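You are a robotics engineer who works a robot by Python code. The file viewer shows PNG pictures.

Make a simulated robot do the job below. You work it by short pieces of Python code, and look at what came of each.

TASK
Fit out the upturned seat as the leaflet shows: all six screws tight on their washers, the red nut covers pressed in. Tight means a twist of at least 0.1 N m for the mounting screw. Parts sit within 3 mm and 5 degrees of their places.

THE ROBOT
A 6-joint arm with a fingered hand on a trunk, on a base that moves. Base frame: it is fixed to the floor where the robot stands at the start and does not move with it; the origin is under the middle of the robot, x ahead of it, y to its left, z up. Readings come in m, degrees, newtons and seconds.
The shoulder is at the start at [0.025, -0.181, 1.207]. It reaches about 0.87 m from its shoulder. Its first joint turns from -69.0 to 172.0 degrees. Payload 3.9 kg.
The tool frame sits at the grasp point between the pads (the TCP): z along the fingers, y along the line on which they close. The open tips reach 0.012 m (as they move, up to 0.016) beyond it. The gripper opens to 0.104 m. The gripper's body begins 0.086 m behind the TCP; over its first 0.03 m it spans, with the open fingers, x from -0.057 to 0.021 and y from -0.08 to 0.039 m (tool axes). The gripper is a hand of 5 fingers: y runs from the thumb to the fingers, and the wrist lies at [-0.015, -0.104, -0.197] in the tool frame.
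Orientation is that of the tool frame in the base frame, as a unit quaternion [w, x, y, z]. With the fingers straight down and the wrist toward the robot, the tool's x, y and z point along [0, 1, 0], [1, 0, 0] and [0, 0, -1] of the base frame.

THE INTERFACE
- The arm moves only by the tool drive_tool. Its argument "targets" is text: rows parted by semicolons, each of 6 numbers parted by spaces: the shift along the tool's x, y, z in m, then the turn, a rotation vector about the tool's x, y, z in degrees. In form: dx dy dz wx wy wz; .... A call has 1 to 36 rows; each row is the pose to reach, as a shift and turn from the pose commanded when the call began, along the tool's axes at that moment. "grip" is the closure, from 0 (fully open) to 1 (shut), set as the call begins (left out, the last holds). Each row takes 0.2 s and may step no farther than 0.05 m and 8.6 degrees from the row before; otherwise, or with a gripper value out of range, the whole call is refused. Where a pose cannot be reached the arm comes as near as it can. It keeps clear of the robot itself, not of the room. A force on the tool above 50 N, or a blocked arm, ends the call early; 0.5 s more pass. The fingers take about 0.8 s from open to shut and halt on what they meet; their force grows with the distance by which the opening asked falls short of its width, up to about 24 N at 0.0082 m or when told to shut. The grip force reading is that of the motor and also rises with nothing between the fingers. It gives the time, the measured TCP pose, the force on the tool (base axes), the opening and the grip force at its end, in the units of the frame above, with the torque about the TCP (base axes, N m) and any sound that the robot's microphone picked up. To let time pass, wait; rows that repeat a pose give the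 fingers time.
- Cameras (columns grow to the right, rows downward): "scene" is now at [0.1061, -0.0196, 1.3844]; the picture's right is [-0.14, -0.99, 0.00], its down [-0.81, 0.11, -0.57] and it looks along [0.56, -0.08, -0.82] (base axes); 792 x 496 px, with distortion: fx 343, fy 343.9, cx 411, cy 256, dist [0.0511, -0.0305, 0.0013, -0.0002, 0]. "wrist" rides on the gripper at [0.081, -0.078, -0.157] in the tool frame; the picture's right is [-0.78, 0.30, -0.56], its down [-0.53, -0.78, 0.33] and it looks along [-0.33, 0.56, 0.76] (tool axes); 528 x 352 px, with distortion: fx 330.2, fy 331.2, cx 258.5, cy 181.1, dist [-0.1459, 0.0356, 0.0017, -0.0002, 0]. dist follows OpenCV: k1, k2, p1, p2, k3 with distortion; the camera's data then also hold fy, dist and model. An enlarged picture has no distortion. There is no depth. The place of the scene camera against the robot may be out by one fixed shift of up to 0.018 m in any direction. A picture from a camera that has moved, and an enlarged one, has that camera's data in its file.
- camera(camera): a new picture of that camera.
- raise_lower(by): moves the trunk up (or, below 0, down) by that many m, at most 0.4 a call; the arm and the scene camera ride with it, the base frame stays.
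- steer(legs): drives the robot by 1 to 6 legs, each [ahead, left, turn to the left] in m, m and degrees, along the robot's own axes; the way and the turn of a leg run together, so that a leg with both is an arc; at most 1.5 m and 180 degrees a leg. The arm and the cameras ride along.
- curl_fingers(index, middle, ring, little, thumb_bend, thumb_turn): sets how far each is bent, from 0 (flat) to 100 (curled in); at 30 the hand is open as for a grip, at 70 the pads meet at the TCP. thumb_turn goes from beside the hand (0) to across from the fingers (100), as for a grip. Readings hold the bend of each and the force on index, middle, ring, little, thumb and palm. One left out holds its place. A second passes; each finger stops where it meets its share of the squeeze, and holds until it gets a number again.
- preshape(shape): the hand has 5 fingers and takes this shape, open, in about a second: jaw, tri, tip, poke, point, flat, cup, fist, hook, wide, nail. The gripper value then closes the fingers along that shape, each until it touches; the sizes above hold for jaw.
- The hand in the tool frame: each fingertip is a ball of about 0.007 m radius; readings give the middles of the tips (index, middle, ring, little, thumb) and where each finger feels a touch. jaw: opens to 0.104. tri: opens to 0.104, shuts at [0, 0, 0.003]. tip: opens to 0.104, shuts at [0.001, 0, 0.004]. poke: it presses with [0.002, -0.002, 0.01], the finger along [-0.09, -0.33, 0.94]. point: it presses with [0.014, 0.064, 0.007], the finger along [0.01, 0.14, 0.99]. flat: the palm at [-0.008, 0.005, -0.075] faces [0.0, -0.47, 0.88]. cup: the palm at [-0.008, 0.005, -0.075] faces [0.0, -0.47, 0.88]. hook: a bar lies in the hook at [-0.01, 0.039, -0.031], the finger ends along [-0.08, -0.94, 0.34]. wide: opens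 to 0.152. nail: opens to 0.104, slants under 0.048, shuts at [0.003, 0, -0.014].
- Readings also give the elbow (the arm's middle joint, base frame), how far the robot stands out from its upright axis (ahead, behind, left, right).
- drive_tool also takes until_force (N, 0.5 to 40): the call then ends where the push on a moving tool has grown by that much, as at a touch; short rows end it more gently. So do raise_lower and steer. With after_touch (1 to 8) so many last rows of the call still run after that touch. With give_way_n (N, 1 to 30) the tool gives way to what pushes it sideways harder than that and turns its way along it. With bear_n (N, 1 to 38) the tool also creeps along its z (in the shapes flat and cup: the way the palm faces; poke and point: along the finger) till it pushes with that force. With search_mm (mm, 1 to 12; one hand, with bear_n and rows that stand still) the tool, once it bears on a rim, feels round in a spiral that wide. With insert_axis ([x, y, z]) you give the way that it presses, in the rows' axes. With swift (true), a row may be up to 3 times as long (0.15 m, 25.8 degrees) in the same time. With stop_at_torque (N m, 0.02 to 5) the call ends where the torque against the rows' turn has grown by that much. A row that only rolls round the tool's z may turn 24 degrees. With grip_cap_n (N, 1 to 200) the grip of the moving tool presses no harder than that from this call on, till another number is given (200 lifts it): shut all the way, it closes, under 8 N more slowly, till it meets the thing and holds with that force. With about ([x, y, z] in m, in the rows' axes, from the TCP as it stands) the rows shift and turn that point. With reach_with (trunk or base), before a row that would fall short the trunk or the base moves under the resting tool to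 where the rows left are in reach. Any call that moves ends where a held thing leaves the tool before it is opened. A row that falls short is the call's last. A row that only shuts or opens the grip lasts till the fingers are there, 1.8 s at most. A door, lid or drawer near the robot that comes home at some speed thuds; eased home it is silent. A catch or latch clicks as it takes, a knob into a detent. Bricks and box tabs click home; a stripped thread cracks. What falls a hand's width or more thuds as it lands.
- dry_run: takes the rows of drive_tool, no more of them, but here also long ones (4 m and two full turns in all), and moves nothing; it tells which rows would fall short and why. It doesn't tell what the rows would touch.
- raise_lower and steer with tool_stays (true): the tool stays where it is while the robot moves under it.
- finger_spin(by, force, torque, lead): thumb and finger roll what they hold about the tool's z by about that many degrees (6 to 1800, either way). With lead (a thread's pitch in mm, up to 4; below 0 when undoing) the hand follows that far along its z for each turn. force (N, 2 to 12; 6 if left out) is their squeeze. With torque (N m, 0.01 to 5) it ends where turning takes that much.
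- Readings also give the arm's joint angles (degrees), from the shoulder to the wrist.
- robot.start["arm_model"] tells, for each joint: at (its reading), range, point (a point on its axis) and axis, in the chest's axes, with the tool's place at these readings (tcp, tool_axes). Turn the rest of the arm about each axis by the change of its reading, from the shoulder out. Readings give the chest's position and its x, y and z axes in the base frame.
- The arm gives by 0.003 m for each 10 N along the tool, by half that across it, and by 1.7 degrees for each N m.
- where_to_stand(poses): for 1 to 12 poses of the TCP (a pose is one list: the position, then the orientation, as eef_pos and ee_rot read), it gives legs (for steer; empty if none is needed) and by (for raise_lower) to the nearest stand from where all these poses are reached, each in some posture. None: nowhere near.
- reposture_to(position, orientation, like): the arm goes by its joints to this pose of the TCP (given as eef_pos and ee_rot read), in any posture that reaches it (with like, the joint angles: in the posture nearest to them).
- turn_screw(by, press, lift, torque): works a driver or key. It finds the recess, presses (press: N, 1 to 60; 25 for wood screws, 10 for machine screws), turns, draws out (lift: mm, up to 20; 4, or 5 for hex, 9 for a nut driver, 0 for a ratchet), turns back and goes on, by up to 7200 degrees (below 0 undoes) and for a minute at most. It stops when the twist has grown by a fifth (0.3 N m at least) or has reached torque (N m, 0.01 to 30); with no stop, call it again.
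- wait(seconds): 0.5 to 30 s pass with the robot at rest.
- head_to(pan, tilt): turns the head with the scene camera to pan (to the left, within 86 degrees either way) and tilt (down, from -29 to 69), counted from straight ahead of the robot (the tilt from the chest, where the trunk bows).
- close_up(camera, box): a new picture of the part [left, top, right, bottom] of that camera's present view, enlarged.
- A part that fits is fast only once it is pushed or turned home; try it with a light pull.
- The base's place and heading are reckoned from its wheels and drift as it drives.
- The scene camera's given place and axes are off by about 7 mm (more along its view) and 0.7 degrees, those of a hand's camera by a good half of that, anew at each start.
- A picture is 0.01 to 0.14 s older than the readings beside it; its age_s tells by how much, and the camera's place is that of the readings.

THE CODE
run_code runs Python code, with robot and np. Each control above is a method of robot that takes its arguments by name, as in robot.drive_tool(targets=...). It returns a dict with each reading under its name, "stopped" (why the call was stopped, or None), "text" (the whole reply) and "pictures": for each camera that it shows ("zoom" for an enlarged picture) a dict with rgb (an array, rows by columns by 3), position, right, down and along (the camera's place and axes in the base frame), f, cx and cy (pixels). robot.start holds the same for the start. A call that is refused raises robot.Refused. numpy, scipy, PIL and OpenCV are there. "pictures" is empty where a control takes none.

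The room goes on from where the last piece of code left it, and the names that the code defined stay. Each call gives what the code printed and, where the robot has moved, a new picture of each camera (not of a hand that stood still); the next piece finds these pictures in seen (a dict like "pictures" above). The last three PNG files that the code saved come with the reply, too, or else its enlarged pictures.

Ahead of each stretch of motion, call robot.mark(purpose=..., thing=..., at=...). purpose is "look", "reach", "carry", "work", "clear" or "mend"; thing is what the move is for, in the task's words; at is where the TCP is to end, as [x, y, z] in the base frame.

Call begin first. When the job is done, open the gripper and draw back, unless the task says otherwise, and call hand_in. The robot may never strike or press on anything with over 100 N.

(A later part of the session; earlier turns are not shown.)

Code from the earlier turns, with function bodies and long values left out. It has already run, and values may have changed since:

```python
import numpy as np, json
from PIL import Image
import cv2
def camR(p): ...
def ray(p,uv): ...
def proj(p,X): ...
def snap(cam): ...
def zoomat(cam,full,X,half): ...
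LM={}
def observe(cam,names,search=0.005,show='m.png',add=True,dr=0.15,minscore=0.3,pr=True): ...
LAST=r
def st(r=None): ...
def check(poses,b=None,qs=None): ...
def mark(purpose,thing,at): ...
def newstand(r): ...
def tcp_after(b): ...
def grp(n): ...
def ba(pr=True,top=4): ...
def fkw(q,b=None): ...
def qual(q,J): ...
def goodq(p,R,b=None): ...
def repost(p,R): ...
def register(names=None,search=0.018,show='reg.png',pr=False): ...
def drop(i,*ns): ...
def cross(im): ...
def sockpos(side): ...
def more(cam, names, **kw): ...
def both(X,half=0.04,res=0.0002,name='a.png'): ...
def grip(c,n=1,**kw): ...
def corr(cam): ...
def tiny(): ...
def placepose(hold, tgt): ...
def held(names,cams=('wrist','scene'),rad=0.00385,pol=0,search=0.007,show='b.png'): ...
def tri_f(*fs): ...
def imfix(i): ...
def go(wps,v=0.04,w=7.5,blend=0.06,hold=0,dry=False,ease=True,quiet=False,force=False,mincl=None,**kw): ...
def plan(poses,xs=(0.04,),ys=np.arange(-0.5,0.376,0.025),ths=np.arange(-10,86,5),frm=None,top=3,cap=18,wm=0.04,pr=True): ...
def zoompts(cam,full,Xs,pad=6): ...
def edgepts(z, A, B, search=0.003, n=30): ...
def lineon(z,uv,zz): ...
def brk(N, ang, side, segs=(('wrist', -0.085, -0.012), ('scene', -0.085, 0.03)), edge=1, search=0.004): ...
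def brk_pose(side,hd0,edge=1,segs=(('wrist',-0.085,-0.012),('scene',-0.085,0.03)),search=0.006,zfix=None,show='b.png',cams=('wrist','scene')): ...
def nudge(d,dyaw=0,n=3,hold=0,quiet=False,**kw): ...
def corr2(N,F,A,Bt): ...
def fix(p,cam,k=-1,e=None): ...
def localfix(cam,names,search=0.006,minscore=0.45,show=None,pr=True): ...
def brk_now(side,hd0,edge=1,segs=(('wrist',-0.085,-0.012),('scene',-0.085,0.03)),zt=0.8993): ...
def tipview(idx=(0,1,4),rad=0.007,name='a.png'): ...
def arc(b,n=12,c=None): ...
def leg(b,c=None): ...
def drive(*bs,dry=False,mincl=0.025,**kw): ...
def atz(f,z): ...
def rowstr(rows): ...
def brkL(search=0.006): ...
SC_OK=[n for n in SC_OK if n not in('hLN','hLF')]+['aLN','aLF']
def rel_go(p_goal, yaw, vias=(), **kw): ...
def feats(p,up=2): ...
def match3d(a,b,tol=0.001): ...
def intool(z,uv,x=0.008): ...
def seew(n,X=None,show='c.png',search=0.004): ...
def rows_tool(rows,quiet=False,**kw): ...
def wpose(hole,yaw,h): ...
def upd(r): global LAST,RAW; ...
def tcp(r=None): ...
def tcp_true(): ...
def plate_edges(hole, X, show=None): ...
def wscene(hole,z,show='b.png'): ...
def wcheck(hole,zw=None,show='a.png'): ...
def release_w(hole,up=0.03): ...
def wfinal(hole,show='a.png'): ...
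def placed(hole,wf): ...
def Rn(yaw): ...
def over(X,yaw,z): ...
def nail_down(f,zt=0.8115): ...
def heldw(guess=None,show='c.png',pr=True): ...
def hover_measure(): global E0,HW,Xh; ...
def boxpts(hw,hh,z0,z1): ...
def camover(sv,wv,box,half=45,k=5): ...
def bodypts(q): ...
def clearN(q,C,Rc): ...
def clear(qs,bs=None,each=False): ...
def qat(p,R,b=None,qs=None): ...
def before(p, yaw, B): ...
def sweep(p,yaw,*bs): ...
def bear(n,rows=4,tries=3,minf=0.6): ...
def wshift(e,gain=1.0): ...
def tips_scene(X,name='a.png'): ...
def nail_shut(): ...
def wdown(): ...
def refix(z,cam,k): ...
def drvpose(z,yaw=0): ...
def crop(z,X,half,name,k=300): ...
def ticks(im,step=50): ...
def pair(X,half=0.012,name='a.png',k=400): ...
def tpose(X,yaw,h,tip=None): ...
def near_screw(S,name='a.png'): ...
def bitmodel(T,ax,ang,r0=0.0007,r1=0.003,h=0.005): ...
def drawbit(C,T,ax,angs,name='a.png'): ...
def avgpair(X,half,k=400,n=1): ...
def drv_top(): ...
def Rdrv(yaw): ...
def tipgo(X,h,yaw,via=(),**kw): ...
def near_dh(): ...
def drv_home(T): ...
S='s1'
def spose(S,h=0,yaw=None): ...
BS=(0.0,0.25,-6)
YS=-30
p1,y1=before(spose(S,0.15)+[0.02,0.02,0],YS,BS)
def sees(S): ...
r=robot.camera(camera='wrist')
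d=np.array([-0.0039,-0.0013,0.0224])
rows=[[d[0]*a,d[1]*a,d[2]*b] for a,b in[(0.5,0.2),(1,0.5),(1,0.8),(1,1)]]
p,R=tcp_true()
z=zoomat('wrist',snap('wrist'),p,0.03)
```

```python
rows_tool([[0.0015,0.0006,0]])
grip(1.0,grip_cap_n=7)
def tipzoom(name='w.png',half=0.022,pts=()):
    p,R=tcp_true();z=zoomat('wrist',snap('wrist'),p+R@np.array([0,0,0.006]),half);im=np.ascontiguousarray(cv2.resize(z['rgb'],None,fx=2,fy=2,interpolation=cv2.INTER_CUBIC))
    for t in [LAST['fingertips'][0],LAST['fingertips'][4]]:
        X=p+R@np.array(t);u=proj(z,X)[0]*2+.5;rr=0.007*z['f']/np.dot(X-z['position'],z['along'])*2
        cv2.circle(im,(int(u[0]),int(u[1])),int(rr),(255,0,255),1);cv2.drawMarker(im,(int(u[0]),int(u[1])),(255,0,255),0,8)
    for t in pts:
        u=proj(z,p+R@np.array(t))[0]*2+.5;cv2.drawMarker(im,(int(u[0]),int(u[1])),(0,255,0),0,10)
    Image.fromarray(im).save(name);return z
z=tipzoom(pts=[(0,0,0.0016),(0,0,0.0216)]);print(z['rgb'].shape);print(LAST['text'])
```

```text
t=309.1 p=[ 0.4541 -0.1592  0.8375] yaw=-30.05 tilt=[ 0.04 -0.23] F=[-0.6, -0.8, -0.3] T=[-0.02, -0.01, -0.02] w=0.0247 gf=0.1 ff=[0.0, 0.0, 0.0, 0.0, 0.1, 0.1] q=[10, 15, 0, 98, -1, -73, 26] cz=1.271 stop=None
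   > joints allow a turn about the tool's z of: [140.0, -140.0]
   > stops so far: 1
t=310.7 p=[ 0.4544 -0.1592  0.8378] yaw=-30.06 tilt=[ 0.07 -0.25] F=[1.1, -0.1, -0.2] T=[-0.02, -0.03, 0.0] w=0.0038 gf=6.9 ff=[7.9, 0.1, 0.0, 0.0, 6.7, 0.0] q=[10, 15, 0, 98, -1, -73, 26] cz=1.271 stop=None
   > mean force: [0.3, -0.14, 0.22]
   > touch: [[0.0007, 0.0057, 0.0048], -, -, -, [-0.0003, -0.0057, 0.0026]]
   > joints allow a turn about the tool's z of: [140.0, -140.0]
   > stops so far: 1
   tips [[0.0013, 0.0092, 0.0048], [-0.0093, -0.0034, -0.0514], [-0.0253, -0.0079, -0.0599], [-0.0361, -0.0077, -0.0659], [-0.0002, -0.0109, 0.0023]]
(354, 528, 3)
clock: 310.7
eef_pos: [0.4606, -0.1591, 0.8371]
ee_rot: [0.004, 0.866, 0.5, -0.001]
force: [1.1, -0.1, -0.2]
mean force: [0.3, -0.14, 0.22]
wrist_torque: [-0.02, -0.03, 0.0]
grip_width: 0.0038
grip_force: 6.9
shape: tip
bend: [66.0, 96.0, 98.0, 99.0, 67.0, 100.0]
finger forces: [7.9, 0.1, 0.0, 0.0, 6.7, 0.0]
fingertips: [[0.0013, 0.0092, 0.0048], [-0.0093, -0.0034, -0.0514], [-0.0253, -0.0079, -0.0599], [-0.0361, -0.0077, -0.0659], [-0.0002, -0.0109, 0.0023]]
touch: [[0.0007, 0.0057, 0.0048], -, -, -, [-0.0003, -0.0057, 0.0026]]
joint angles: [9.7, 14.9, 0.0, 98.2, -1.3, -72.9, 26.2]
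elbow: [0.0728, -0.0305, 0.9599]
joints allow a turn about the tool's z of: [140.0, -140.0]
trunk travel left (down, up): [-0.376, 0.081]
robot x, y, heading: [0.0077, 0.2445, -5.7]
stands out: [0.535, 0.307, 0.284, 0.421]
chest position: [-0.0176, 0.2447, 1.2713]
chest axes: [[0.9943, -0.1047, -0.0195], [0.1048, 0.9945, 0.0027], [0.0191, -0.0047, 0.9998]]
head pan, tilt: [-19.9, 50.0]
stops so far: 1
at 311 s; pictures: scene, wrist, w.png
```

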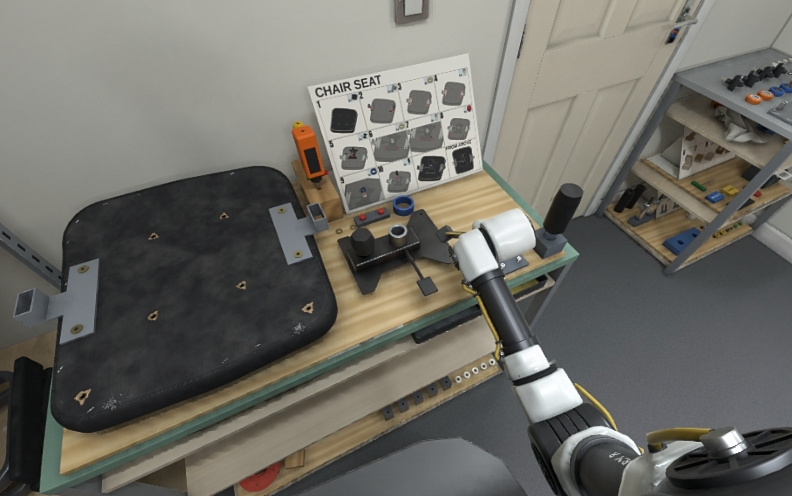

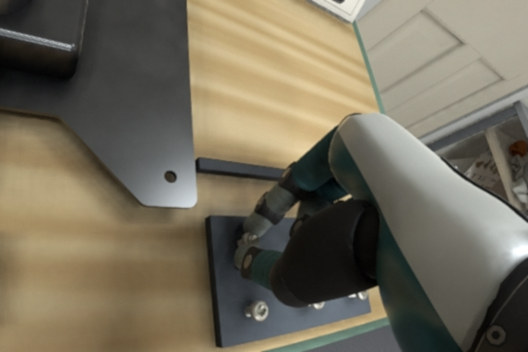

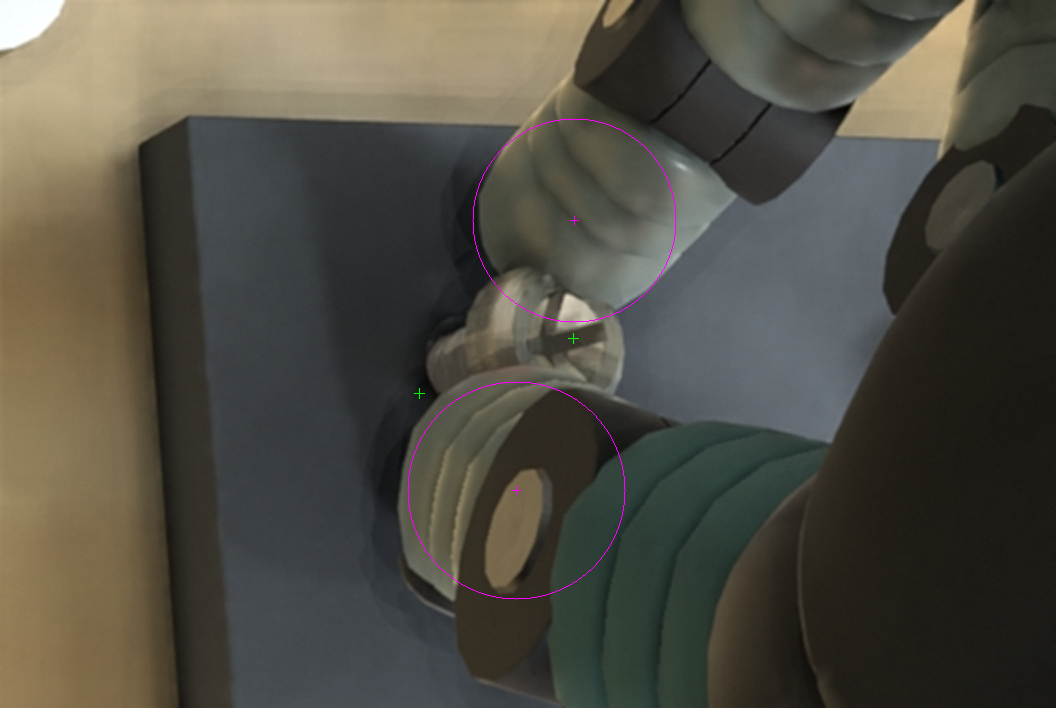

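```python
mark('carry','first bracket screw',LM['vRN']+[0,0,0.02])
rows_tool([[0,0,-z] for z in(0.004,0.010,0.018,0.030,0.045,0.06)])
z=tipzoom(pts=[(0,0,0.0016),(0,0,0.0216)]);print(LAST['fingertips'],LAST.get('touch'))
p,R=tcp_true()
z2=zoomat('scene',snap('scene'),p,0.03);Image.fromarray(z2['rgb']).save('s.png')
```

```text
t=312.0 p=[ 0.4511 -0.1575  0.8516] yaw=-30.00 tilt=[ 0.   -0.18] F=[-0.3, 0.6, 0.2] T=[0.0, 0.02, 0.01] w=0.0001 gf=6.3 ff=[0.0, 0.1, 0.1, 0.0, 0.0, 0.0] q=[10, 15, 0, 101, -1, -76, 26] cz=1.271 stop=stopped in row 5: the held thing left the tool; the commanded pose is now the measured one
   > joints allow a turn about the tool's z of: [110.0, -130.0]
   > stops so far: 1
   > stopped in row 5: the held thing left the tool; the commanded pose is now the measured one
[[0.002, 0.0047, 0.0051], [-0.0091, -0.0034, -0.0477], [-0.0258, -0.0072, -0.0555], [-0.0369, -0.009, -0.0627], [0.0003, -0.0065, 0.0025]] None
at 312 s; pictures: scene, wrist, w.png, s.png
```

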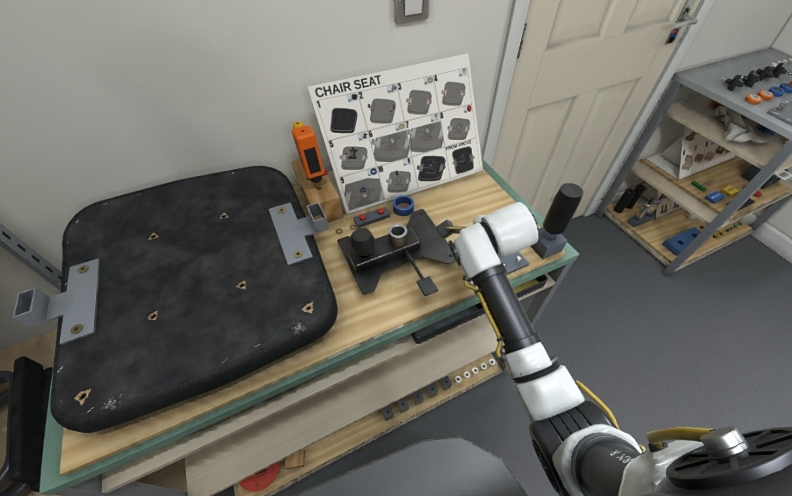

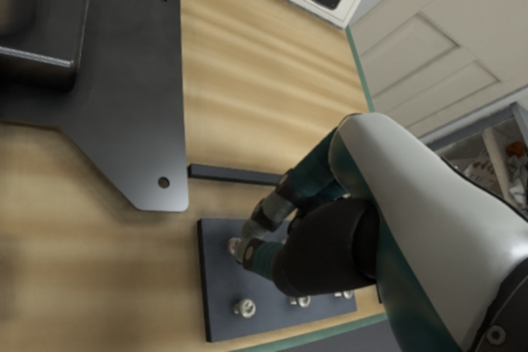

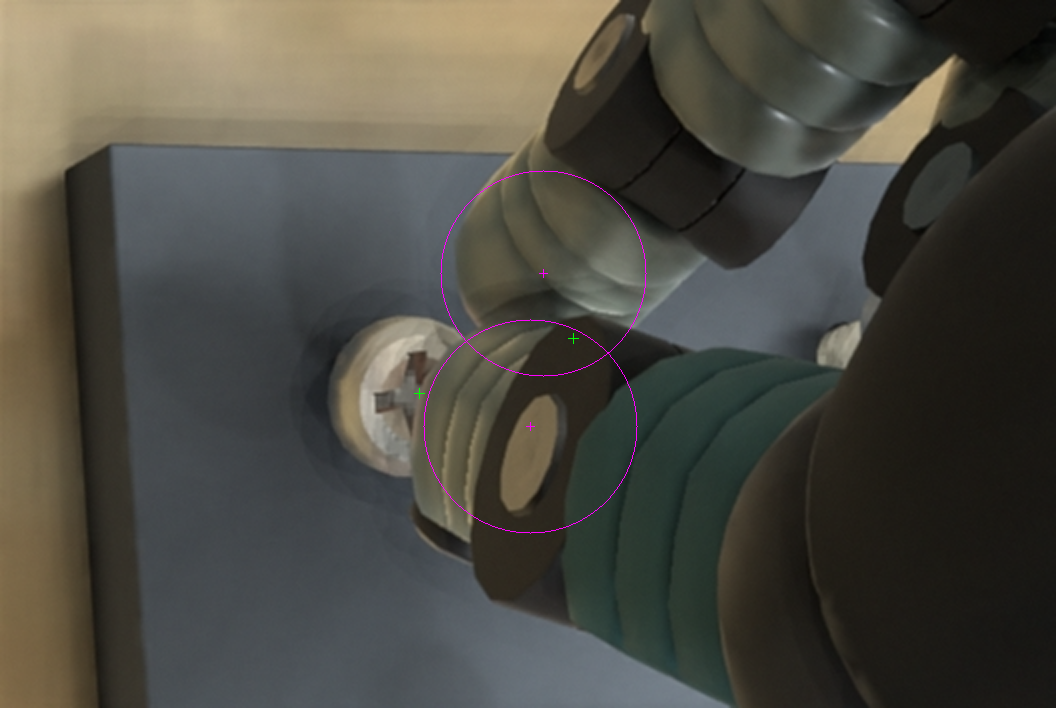

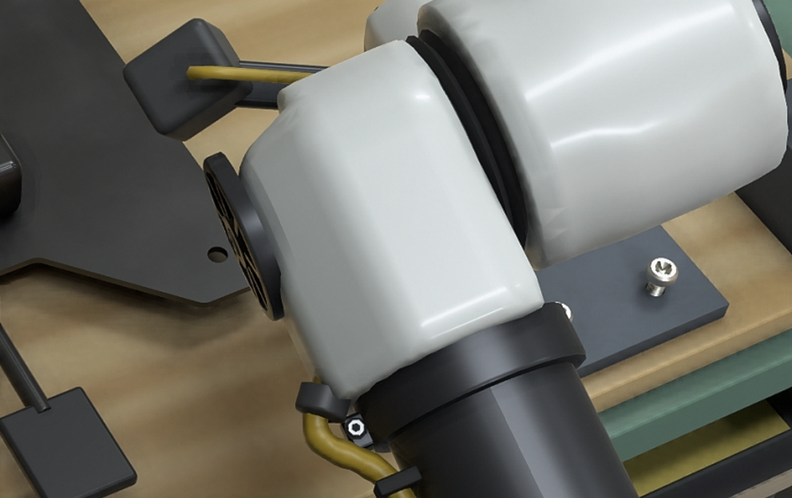

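```python
mark('mend','first bracket screw',LM['s1']+[0,0,0.016])
grip(0.75)
z=tipzoom(half=0.03)
localfix('wrist',['kN','s4','s5','s6'],0.006,0.6,show='b.png')
c=crop(zoomat('wrist',snap('wrist'),LM['s1'],0.014),LM['s1'],0.014,None,700);Image.fromarray(ticks(c['rgb'])).save('a.png')
p,R=tcp_true();print(p,R.T@(LM['s1']-p))
```

```text
t=313.1 p=[ 0.4513 -0.1576  0.8518] yaw=-30.01 tilt=[ 0.03 -0.2 ] F=[0.0, 0.0, -0.1] T=[-0.02, -0.02, 0.02] w=0.0245 gf=0.1 ff=[0.0, 0.0, 0.1, 0.0, 0.1, 0.0] q=[10, 15, 0, 101, -1, -76, 26] cz=1.271 stop=None
   > mean force: [-0.12, -0.01, -0.25]
   > joints allow a turn about the tool's z of: [110.0, -130.0]
   > stops so far: 1
   tips [[0.0002, 0.0198, 0.0041], [-0.0092, -0.0041, -0.047], [-0.0258, -0.0072, -0.0555], [-0.0369, -0.0081, -0.0618], [-0.0003, -0.0209, 0.0027]]
localfix wrist ['kN', 's4'] e/sig [ 0.8 -0.9  0.4  0.7  0.9  0.3] max res 0.5
[ 0.4522 -0.1568  0.8518] [0.0011 0.0022 0.0162]
at 313 s; pictures: scene, wrist, w.png, b.png, a.png
```

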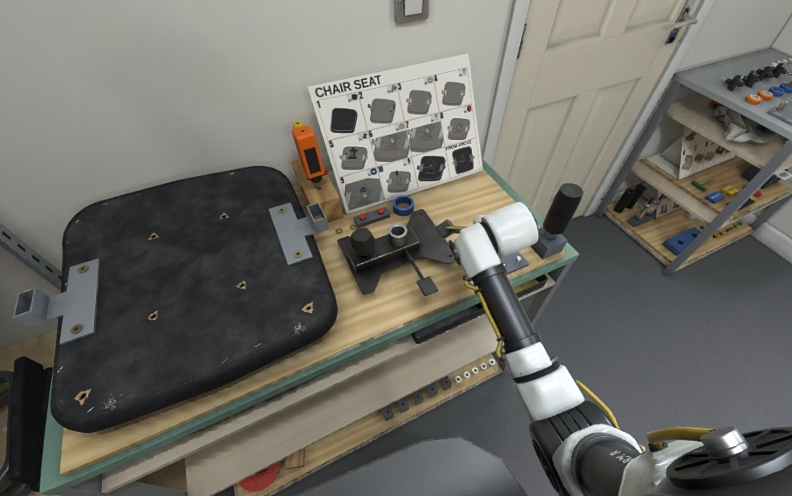

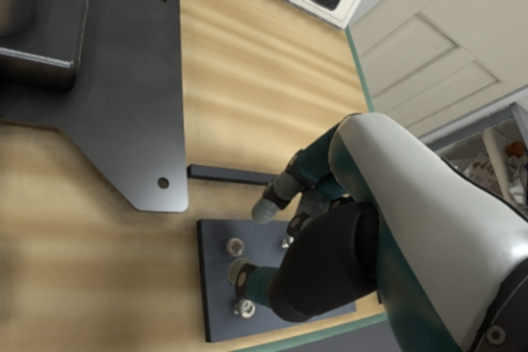

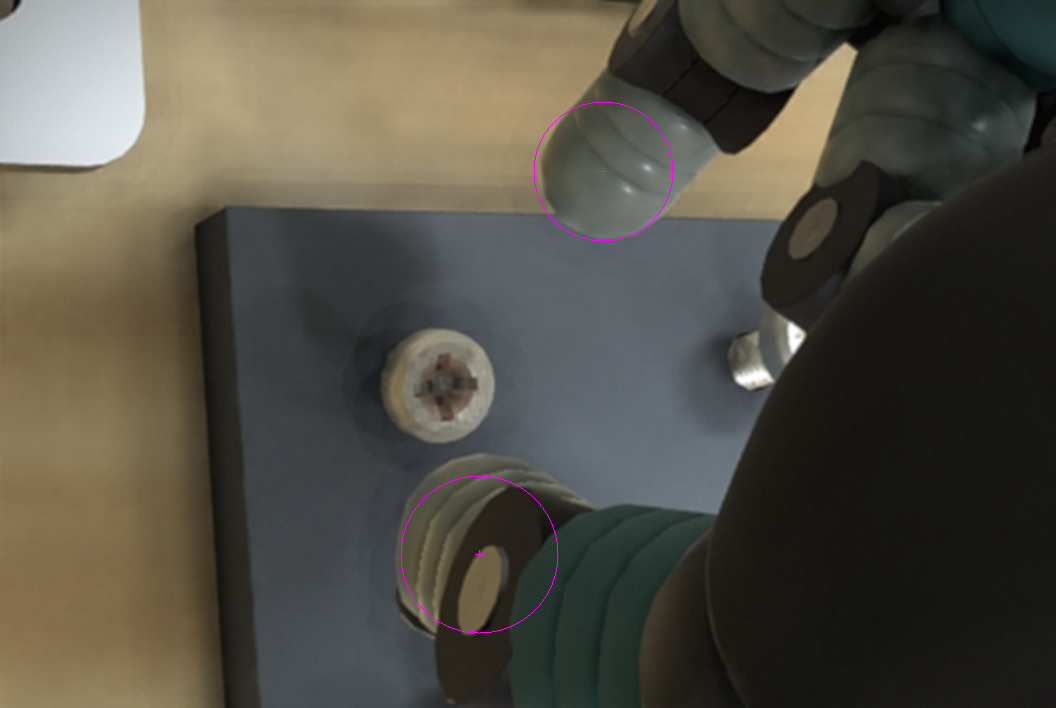

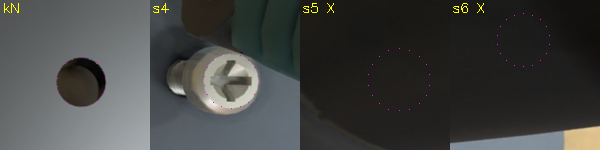

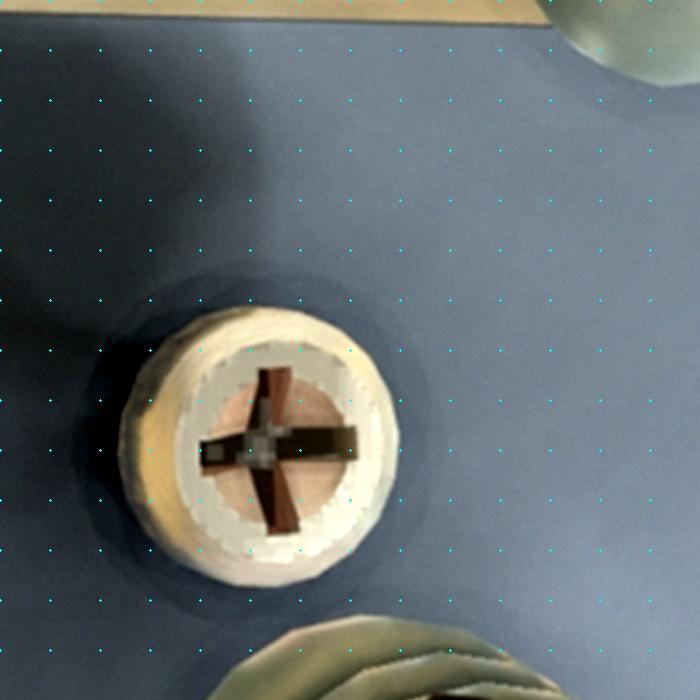

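```python
o,dv=ray(c,(280,451))
for zz in(0.834,0.835,0.837):
    X=o+dv*(zz-o[2])/dv[2];print(zz,X,'from hole',((X-LM['s1'])*1000).round(1),'in tool',(R.T@(X-p)*1000).round(1),'lean tool',(R.T@(X-LM['s1'])*1000).round(1))
# axis from the picture: recess floor offset
Rc=camR(c);a=np.array([-22,-6.])/25/2.9;ax=Rc[:,0]*a[0]+Rc[:,1]*a[1]+dv*np.sqrt(1-a@a);print('axis down',ax.round(3),'in tool',(R.T@ax).round(3),np.degrees(np.arccos(-ax[2])))
print(dv, R.T@dv)
```

```text
0.834 [ 0.4511 -0.1542  0.834 ] from hole [-3.6  2.8 -1.6] in tool [ 1.7 -2.4 17.7] lean tool [ 0.6 -4.5  1.6]
0.835 [ 0.4509 -0.1535  0.835 ] from hole [-3.8  3.4 -0.6] in tool [ 2.1 -2.8 16.7] lean tool [ 1.  -5.   0.6]
0.837 [ 0.4506 -0.1523  0.837 ] from hole [-4.1  4.6  1.4] in tool [ 3.  -3.7 14.7] lean tool [ 1.9 -5.9 -1.4]
axis down [ 0.248 -0.234 -0.944] in tool [-0.079  0.328  0.945] 19.261868608336297
[ 0.1387 -0.5156 -0.8455] [-0.3781  0.3746  0.8466]
at 313 s; pictures: none, as the robot has not moved
```

```python
d=np.array([0.0009,0.0021,0.0156])
rows_tool([[d[0]*a,d[1]*a,d[2]*b] for a,b in[(0.7,0.35),(1,0.75),(1,1)]])
grip(1.0,grip_cap_n=3)
z=tipzoom(pts=[(0,0,0.0006),(0,0,0.0206)]);print(LAST.get('touch'))
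```

```text
t=314.3 p=[ 0.4546 -0.1587  0.8374] yaw=-30.14 tilt=[ 0.07 -0.29] F=[0.1, 0.2, 0.8] T=[0.03, 0.01, 0.02] w=0.0245 gf=0.0 ff=[0.0, 0.0, 0.0, 0.0, 0.0, 0.0] q=[10, 15, 0, 98, -1, -73, 26] cz=1.271 stop=None
   > joints allow a turn about the tool's z of: [140.0, -140.0]
   > stops so far: 1
t=316.5 p=[ 0.4547 -0.1577  0.8367] yaw=-30.07 tilt=[ 0.02 -0.32] F=[0.2, -1.0, 0.0] T=[-0.03, -0.03, 0.0] w=0.0063 gf=2.6 ff=[4.2, 0.0, 0.1, 0.1, 3.2, 0.0] q=[10, 14, 0, 98, -2, -73, 26] cz=1.271 stop=None
   > mean force: [0.24, -0.65, -0.03]
   > touch: [[0.0013, 0.0042, 0.0054], -, -, -, [0.002, -0.0076, 0.0029]]
   > joints allow a turn about the tool's z of: [140.0, -140.0]
   > stops so far: 1
   tips [[0.0008, 0.0097, 0.0038], [-0.0099, -0.0034, -0.0515], [-0.0252, -0.0061, -0.0603], [-0.0371, -0.007, -0.0665], [-0.0003, -0.0115, 0.0027]]
[[0.0013, 0.0042, 0.0054], None, None, None, [0.002, -0.0076, 0.0029]]
at 317 s; pictures: scene, wrist, w.png
```

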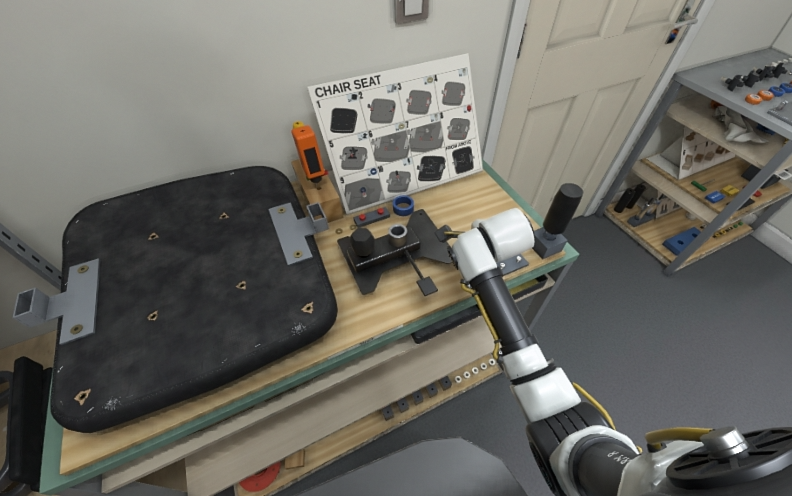

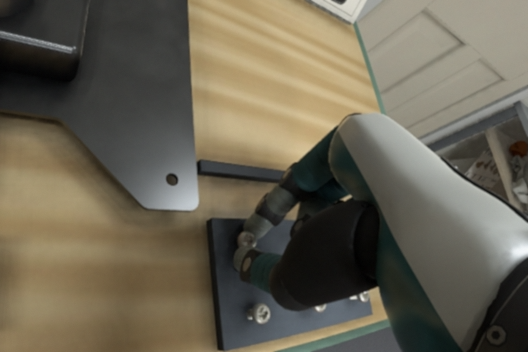

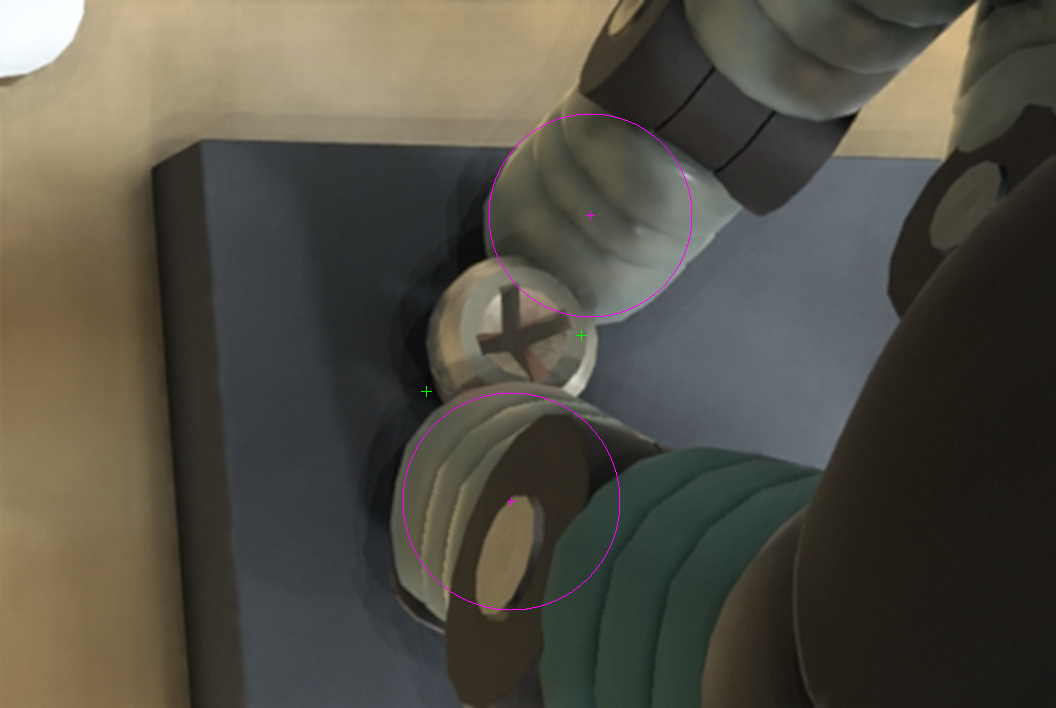

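```python
localfix('wrist',['kN','s4','s5','s6'],0.006,0.55,show='b.png')
c=crop(zoomat('wrist',snap('wrist'),LM['s1'],0.014),LM['s1'],0.014,None,700);Image.fromarray(ticks(c['rgb'])).save('a.png')
p,R=tcp_true();print(p,R.T@(LM['s1']-p))
```

```text
localfix wrist ['kN', 's4'] e/sig [ 0.6 -0.8  0.3  0.7  0.7  0.1] max res 0.3
[ 0.4556 -0.157   0.8366] [-0.0003 -0.0008  0.001 ]
at 317 s; pictures: b.png, a.png
```

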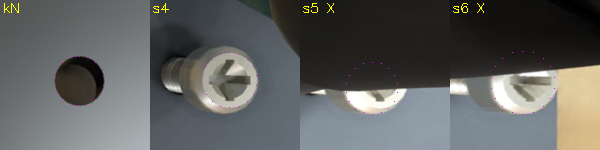

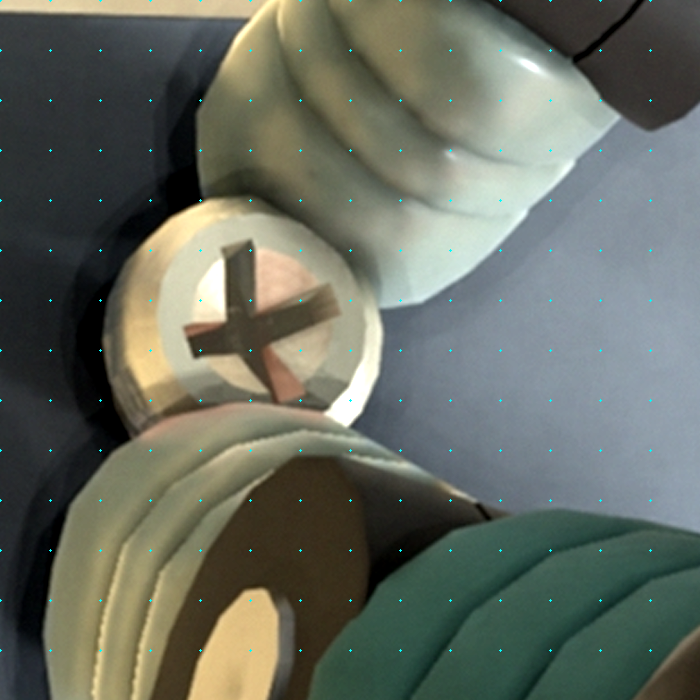

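```python
o,dv=ray(c,(263,322));X=o+dv*(0.8355-o[2])/dv[2];print('head in tool',(R.T@(X-p)*1000).round(1))
rows_tool([[0,0,0],[0.0018,0,0],[0.0034,0,0]],grip=0.83)
print(LAST['fingertips'])
localfix('wrist',['kN','s4'],0.006,0.55)
c=crop(zoomat('wrist',snap('wrist'),LM['s1'],0.014),LM['s1'],0.014,None,700);Image.fromarray(ticks(c['rgb'])).save('a.png')
p,R=tcp_true();print(p,R.T@(LM['s1']-p))
z=tipzoom(pts=[(0,0,0.0010),(0,0,0.0210)])
```

```text
head in tool [ 3.7 -1.7  1.1]
t=318.1 p=[ 0.4559 -0.1561  0.8369] yaw=-30.16 tilt=[ 0.   -0.29] F=[0.5, -0.5, 0.0] T=[0.02, -0.02, 0.01] w=0.0177 gf=0.0 ff=[0.0, 0.0, 0.0, 0.0, 0.1, 0.1] q=[10, 14, 0, 98, -2, -73, 26] cz=1.271 stop=None
   > joints allow a turn about the tool's z of: [140.0, -140.0]
   > stops so far: 1
[[0.0009, 0.0157, 0.0044], [-0.0094, -0.0037, -0.0476], [-0.0254, -0.0075, -0.0561], [-0.0363, -0.0085, -0.0625], [0.0006, -0.0158, 0.0018]]
localfix wrist ['kN', 's4'] e/sig [ 1.8 -0.5  0.8  0.7  2.1 -0.1] max res 0.5
[ 0.4568 -0.1542  0.8363] [-0.0034 -0.0004  0.0007]
at 318 s; pictures: scene, wrist, a.png, w.png
```

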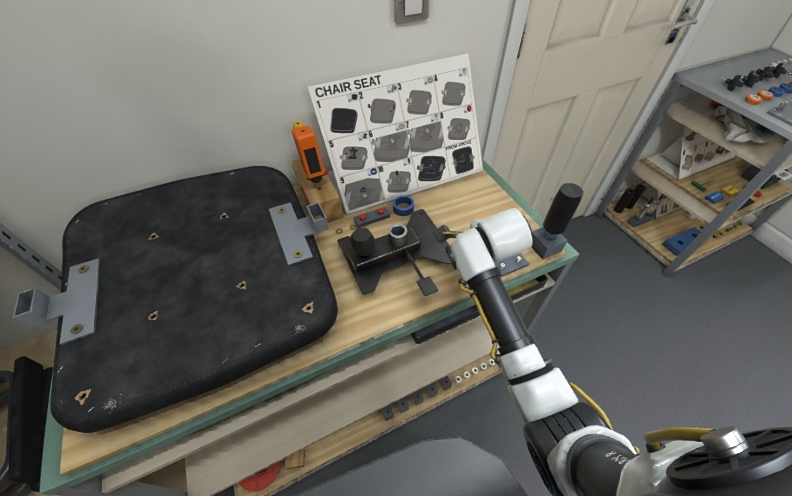

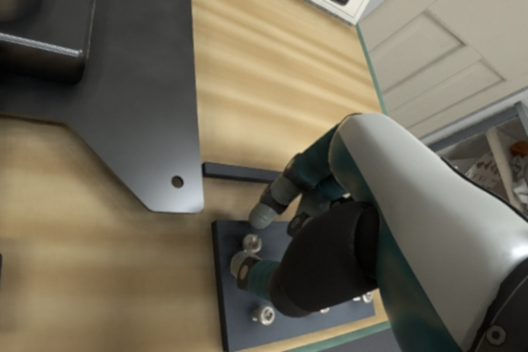

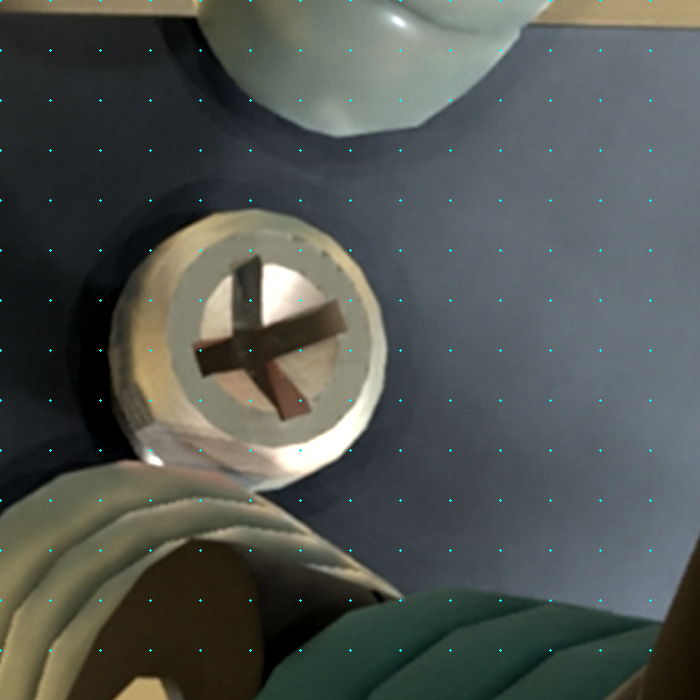

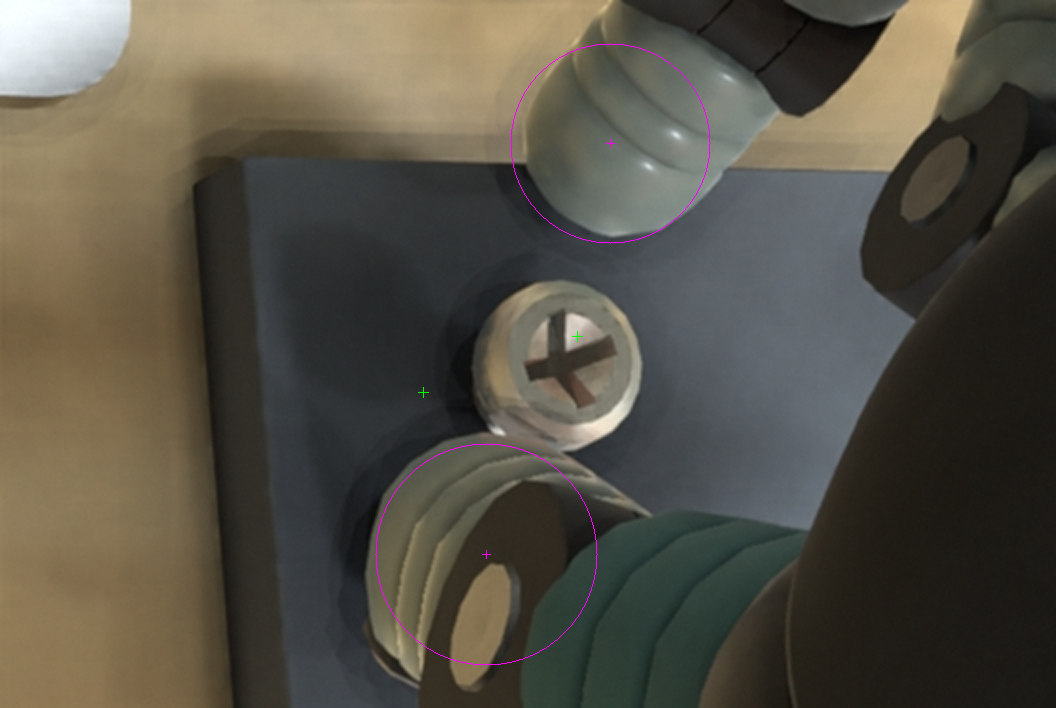

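```python
grip(1.0,grip_cap_n=3);print(LAST.get('touch'))
localfix('wrist',['kN','s4'],0.006,0.55)
c=crop(zoomat('wrist',snap('wrist'),LM['s1'],0.014),LM['s1'],0.014,None,700);Image.fromarray(ticks(c['rgb'])).save('a.png')
p,R=tcp_true();print(p,R.T@(LM['s1']-p))
z=tipzoom(pts=[(0,0,0.0010),(0,0,0.0210)])
```

```text
t=319.3 p=[ 0.456  -0.1558  0.8364] yaw=-30.15 tilt=[-0.01 -0.29] F=[0.8, -0.6, 0.0] T=[0.02, 0.05, 0.02] w=0.0066 gf=2.6 ff=[2.7, 0.0, 0.1, 0.1, 2.7, 0.1] q=[10, 14, 0, 98, -2, -73, 26] cz=1.271 stop=None
   > mean force: [0.01, -0.12, 0.11]
   > touch: [[-0.0011, 0.0038, 0.0039], -, -, -, [-0.001, -0.0056, 0.0034]]
   > joints allow a turn about the tool's z of: [140.0, -140.0]
   > stops so far: 1
   tips [[0.0013, 0.009, 0.0039], [-0.0082, -0.0028, -0.0516], [-0.0254, -0.007, -0.0589], [-0.0358, -0.0088, -0.0643], [0.0, -0.0128, 0.0025]]
[[-0.0011, 0.0038, 0.0039], None, None, None, [-0.001, -0.0056, 0.0034]]
localfix wrist ['kN', 's4'] e/sig [ 1.7 -0.8  0.9  1.   2.   0.1] max res 0.5
[ 0.4572 -0.1539  0.8359] [-0.0039 -0.0006  0.0003]
at 319 s; pictures: scene, wrist, a.png, w.png
```

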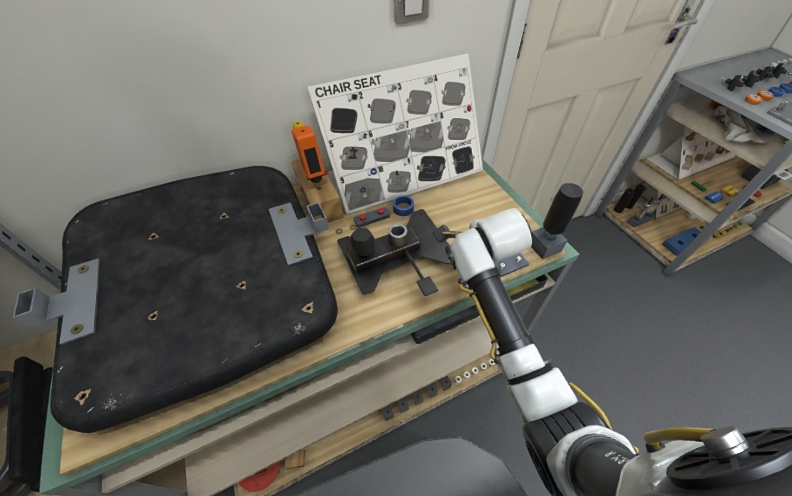

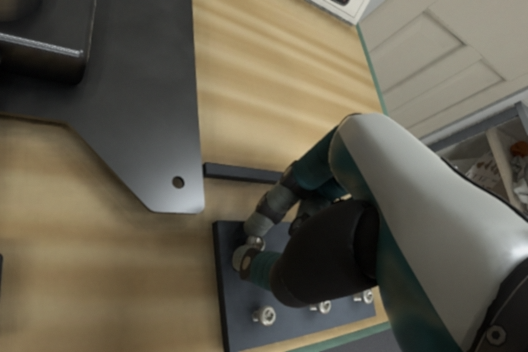

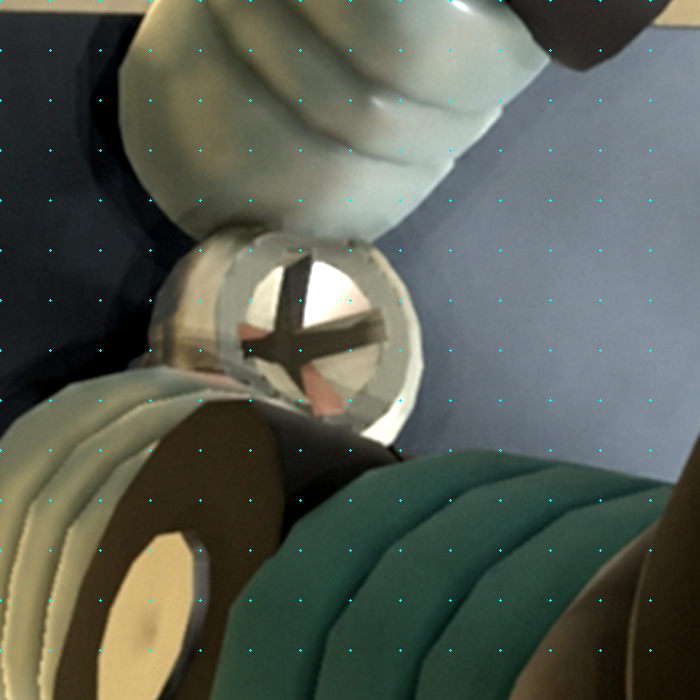

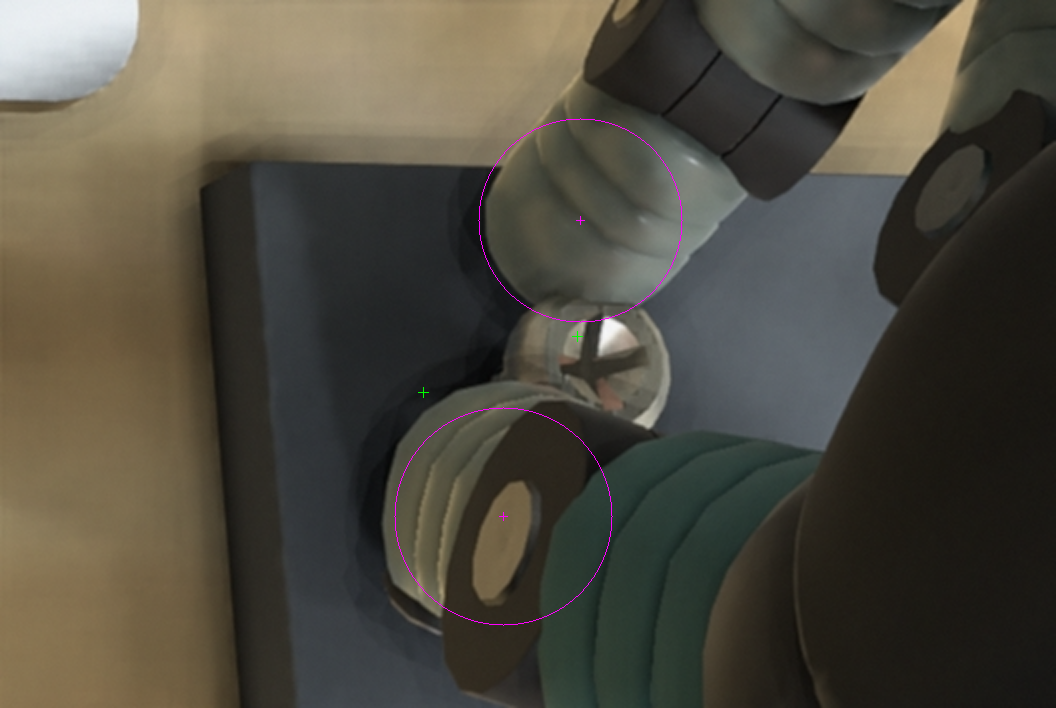

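```python
r=upd(robot.wait(seconds=1.5));st(r);print(LAST.get('touch'),LAST['fingertips'])
z=tipzoom(pts=[(0,0,0.0010),(0,0,0.0210)])
```

```text
t=320.8 p=[ 0.456  -0.1558  0.8365] yaw=-30.15 tilt=[ 0.   -0.29] F=[0.7, 0.7, 0.8] T=[0.02, 0.01, 0.02] w=0.0064 gf=3.0 ff=[2.4, 0.1, 0.0, 0.0, 2.5, 0.1] q=[10, 14, 0, 98, -2, -73, 26] cz=1.271 stop=None
   > mean force: [-0.07, 0.14, -0.05]
   > touch: [[-0.0008, 0.0035, 0.0039], -, -, -, [-0.0015, -0.0062, 0.0032]]
   > stops so far: 1
[[-0.0008, 0.0035, 0.0039], None, None, None, [-0.0015, -0.0062, 0.0032]] [[0.0013, 0.009, 0.0039], [-0.008, -0.003, -0.0527], [-0.0244, -0.0053, -0.0604], [-0.0365, -0.0072, -0.0661], [0.0, -0.0128, 0.0025]]
at 321 s; pictures: scene, wrist, w.png
```

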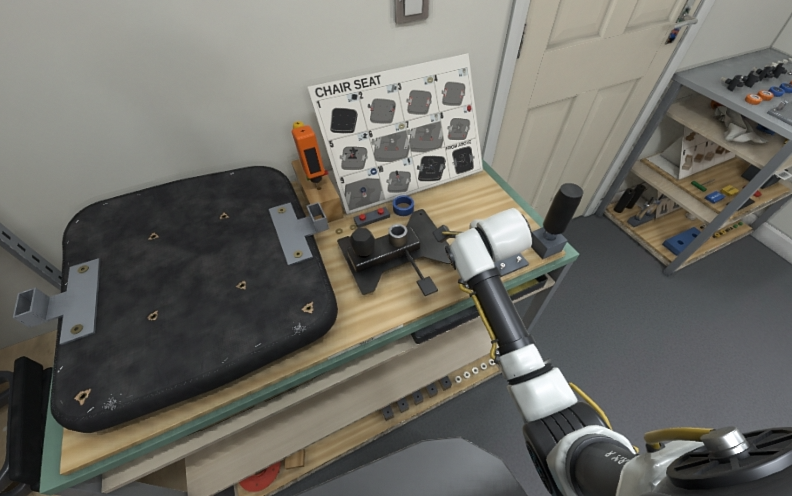

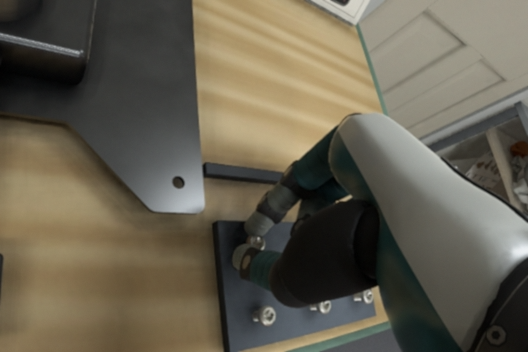

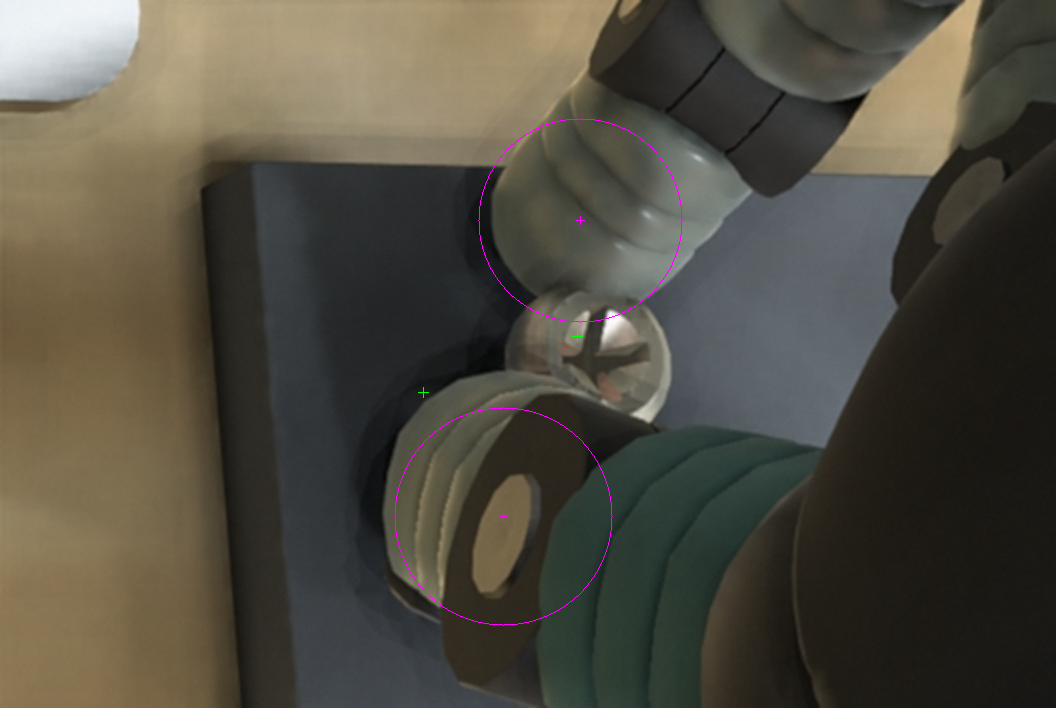

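```python
mark('carry','first bracket screw',LM['vRN']+[0,0,0.02])
rows_tool([[0,0,-z] for z in(0.0015,0.003,0.0045)])
print(LAST.get('touch'),LAST['fingertips'])
z=tipzoom(pts=[(0,0,0.0010),(0,0,0.0210)])
```

```text
t=321.6 p=[ 0.4556 -0.1568  0.84  ] yaw=-30.18 tilt=[ 0.06 -0.21] F=[0.3, -0.2, -0.5] T=[0.0, -0.04, -0.04] w=0.0064 gf=2.3 ff=[2.5, 0.0, 0.0, 0.1, 2.5, 0.1] q=[10, 14, 0, 98, -2, -74, 26] cz=1.271 stop=None
   > touch: [[-0.0009, 0.0041, 0.0041], -, -, -, [-0.0009, -0.0055, 0.0027]]
   > joints allow a turn about the tool's z of: [140.0, -140.0]
   > stops so far: 1
[[-0.0009, 0.0041, 0.0041], None, None, None, [-0.0009, -0.0055, 0.0027]] [[0.0013, 0.009, 0.0039], [-0.008, -0.003, -0.0527], [-0.0244, -0.0053, -0.0604], [-0.0365, -0.0072, -0.0661], [0.0, -0.0128, 0.0025]]
at 322 s; pictures: scene, wrist, w.png
```

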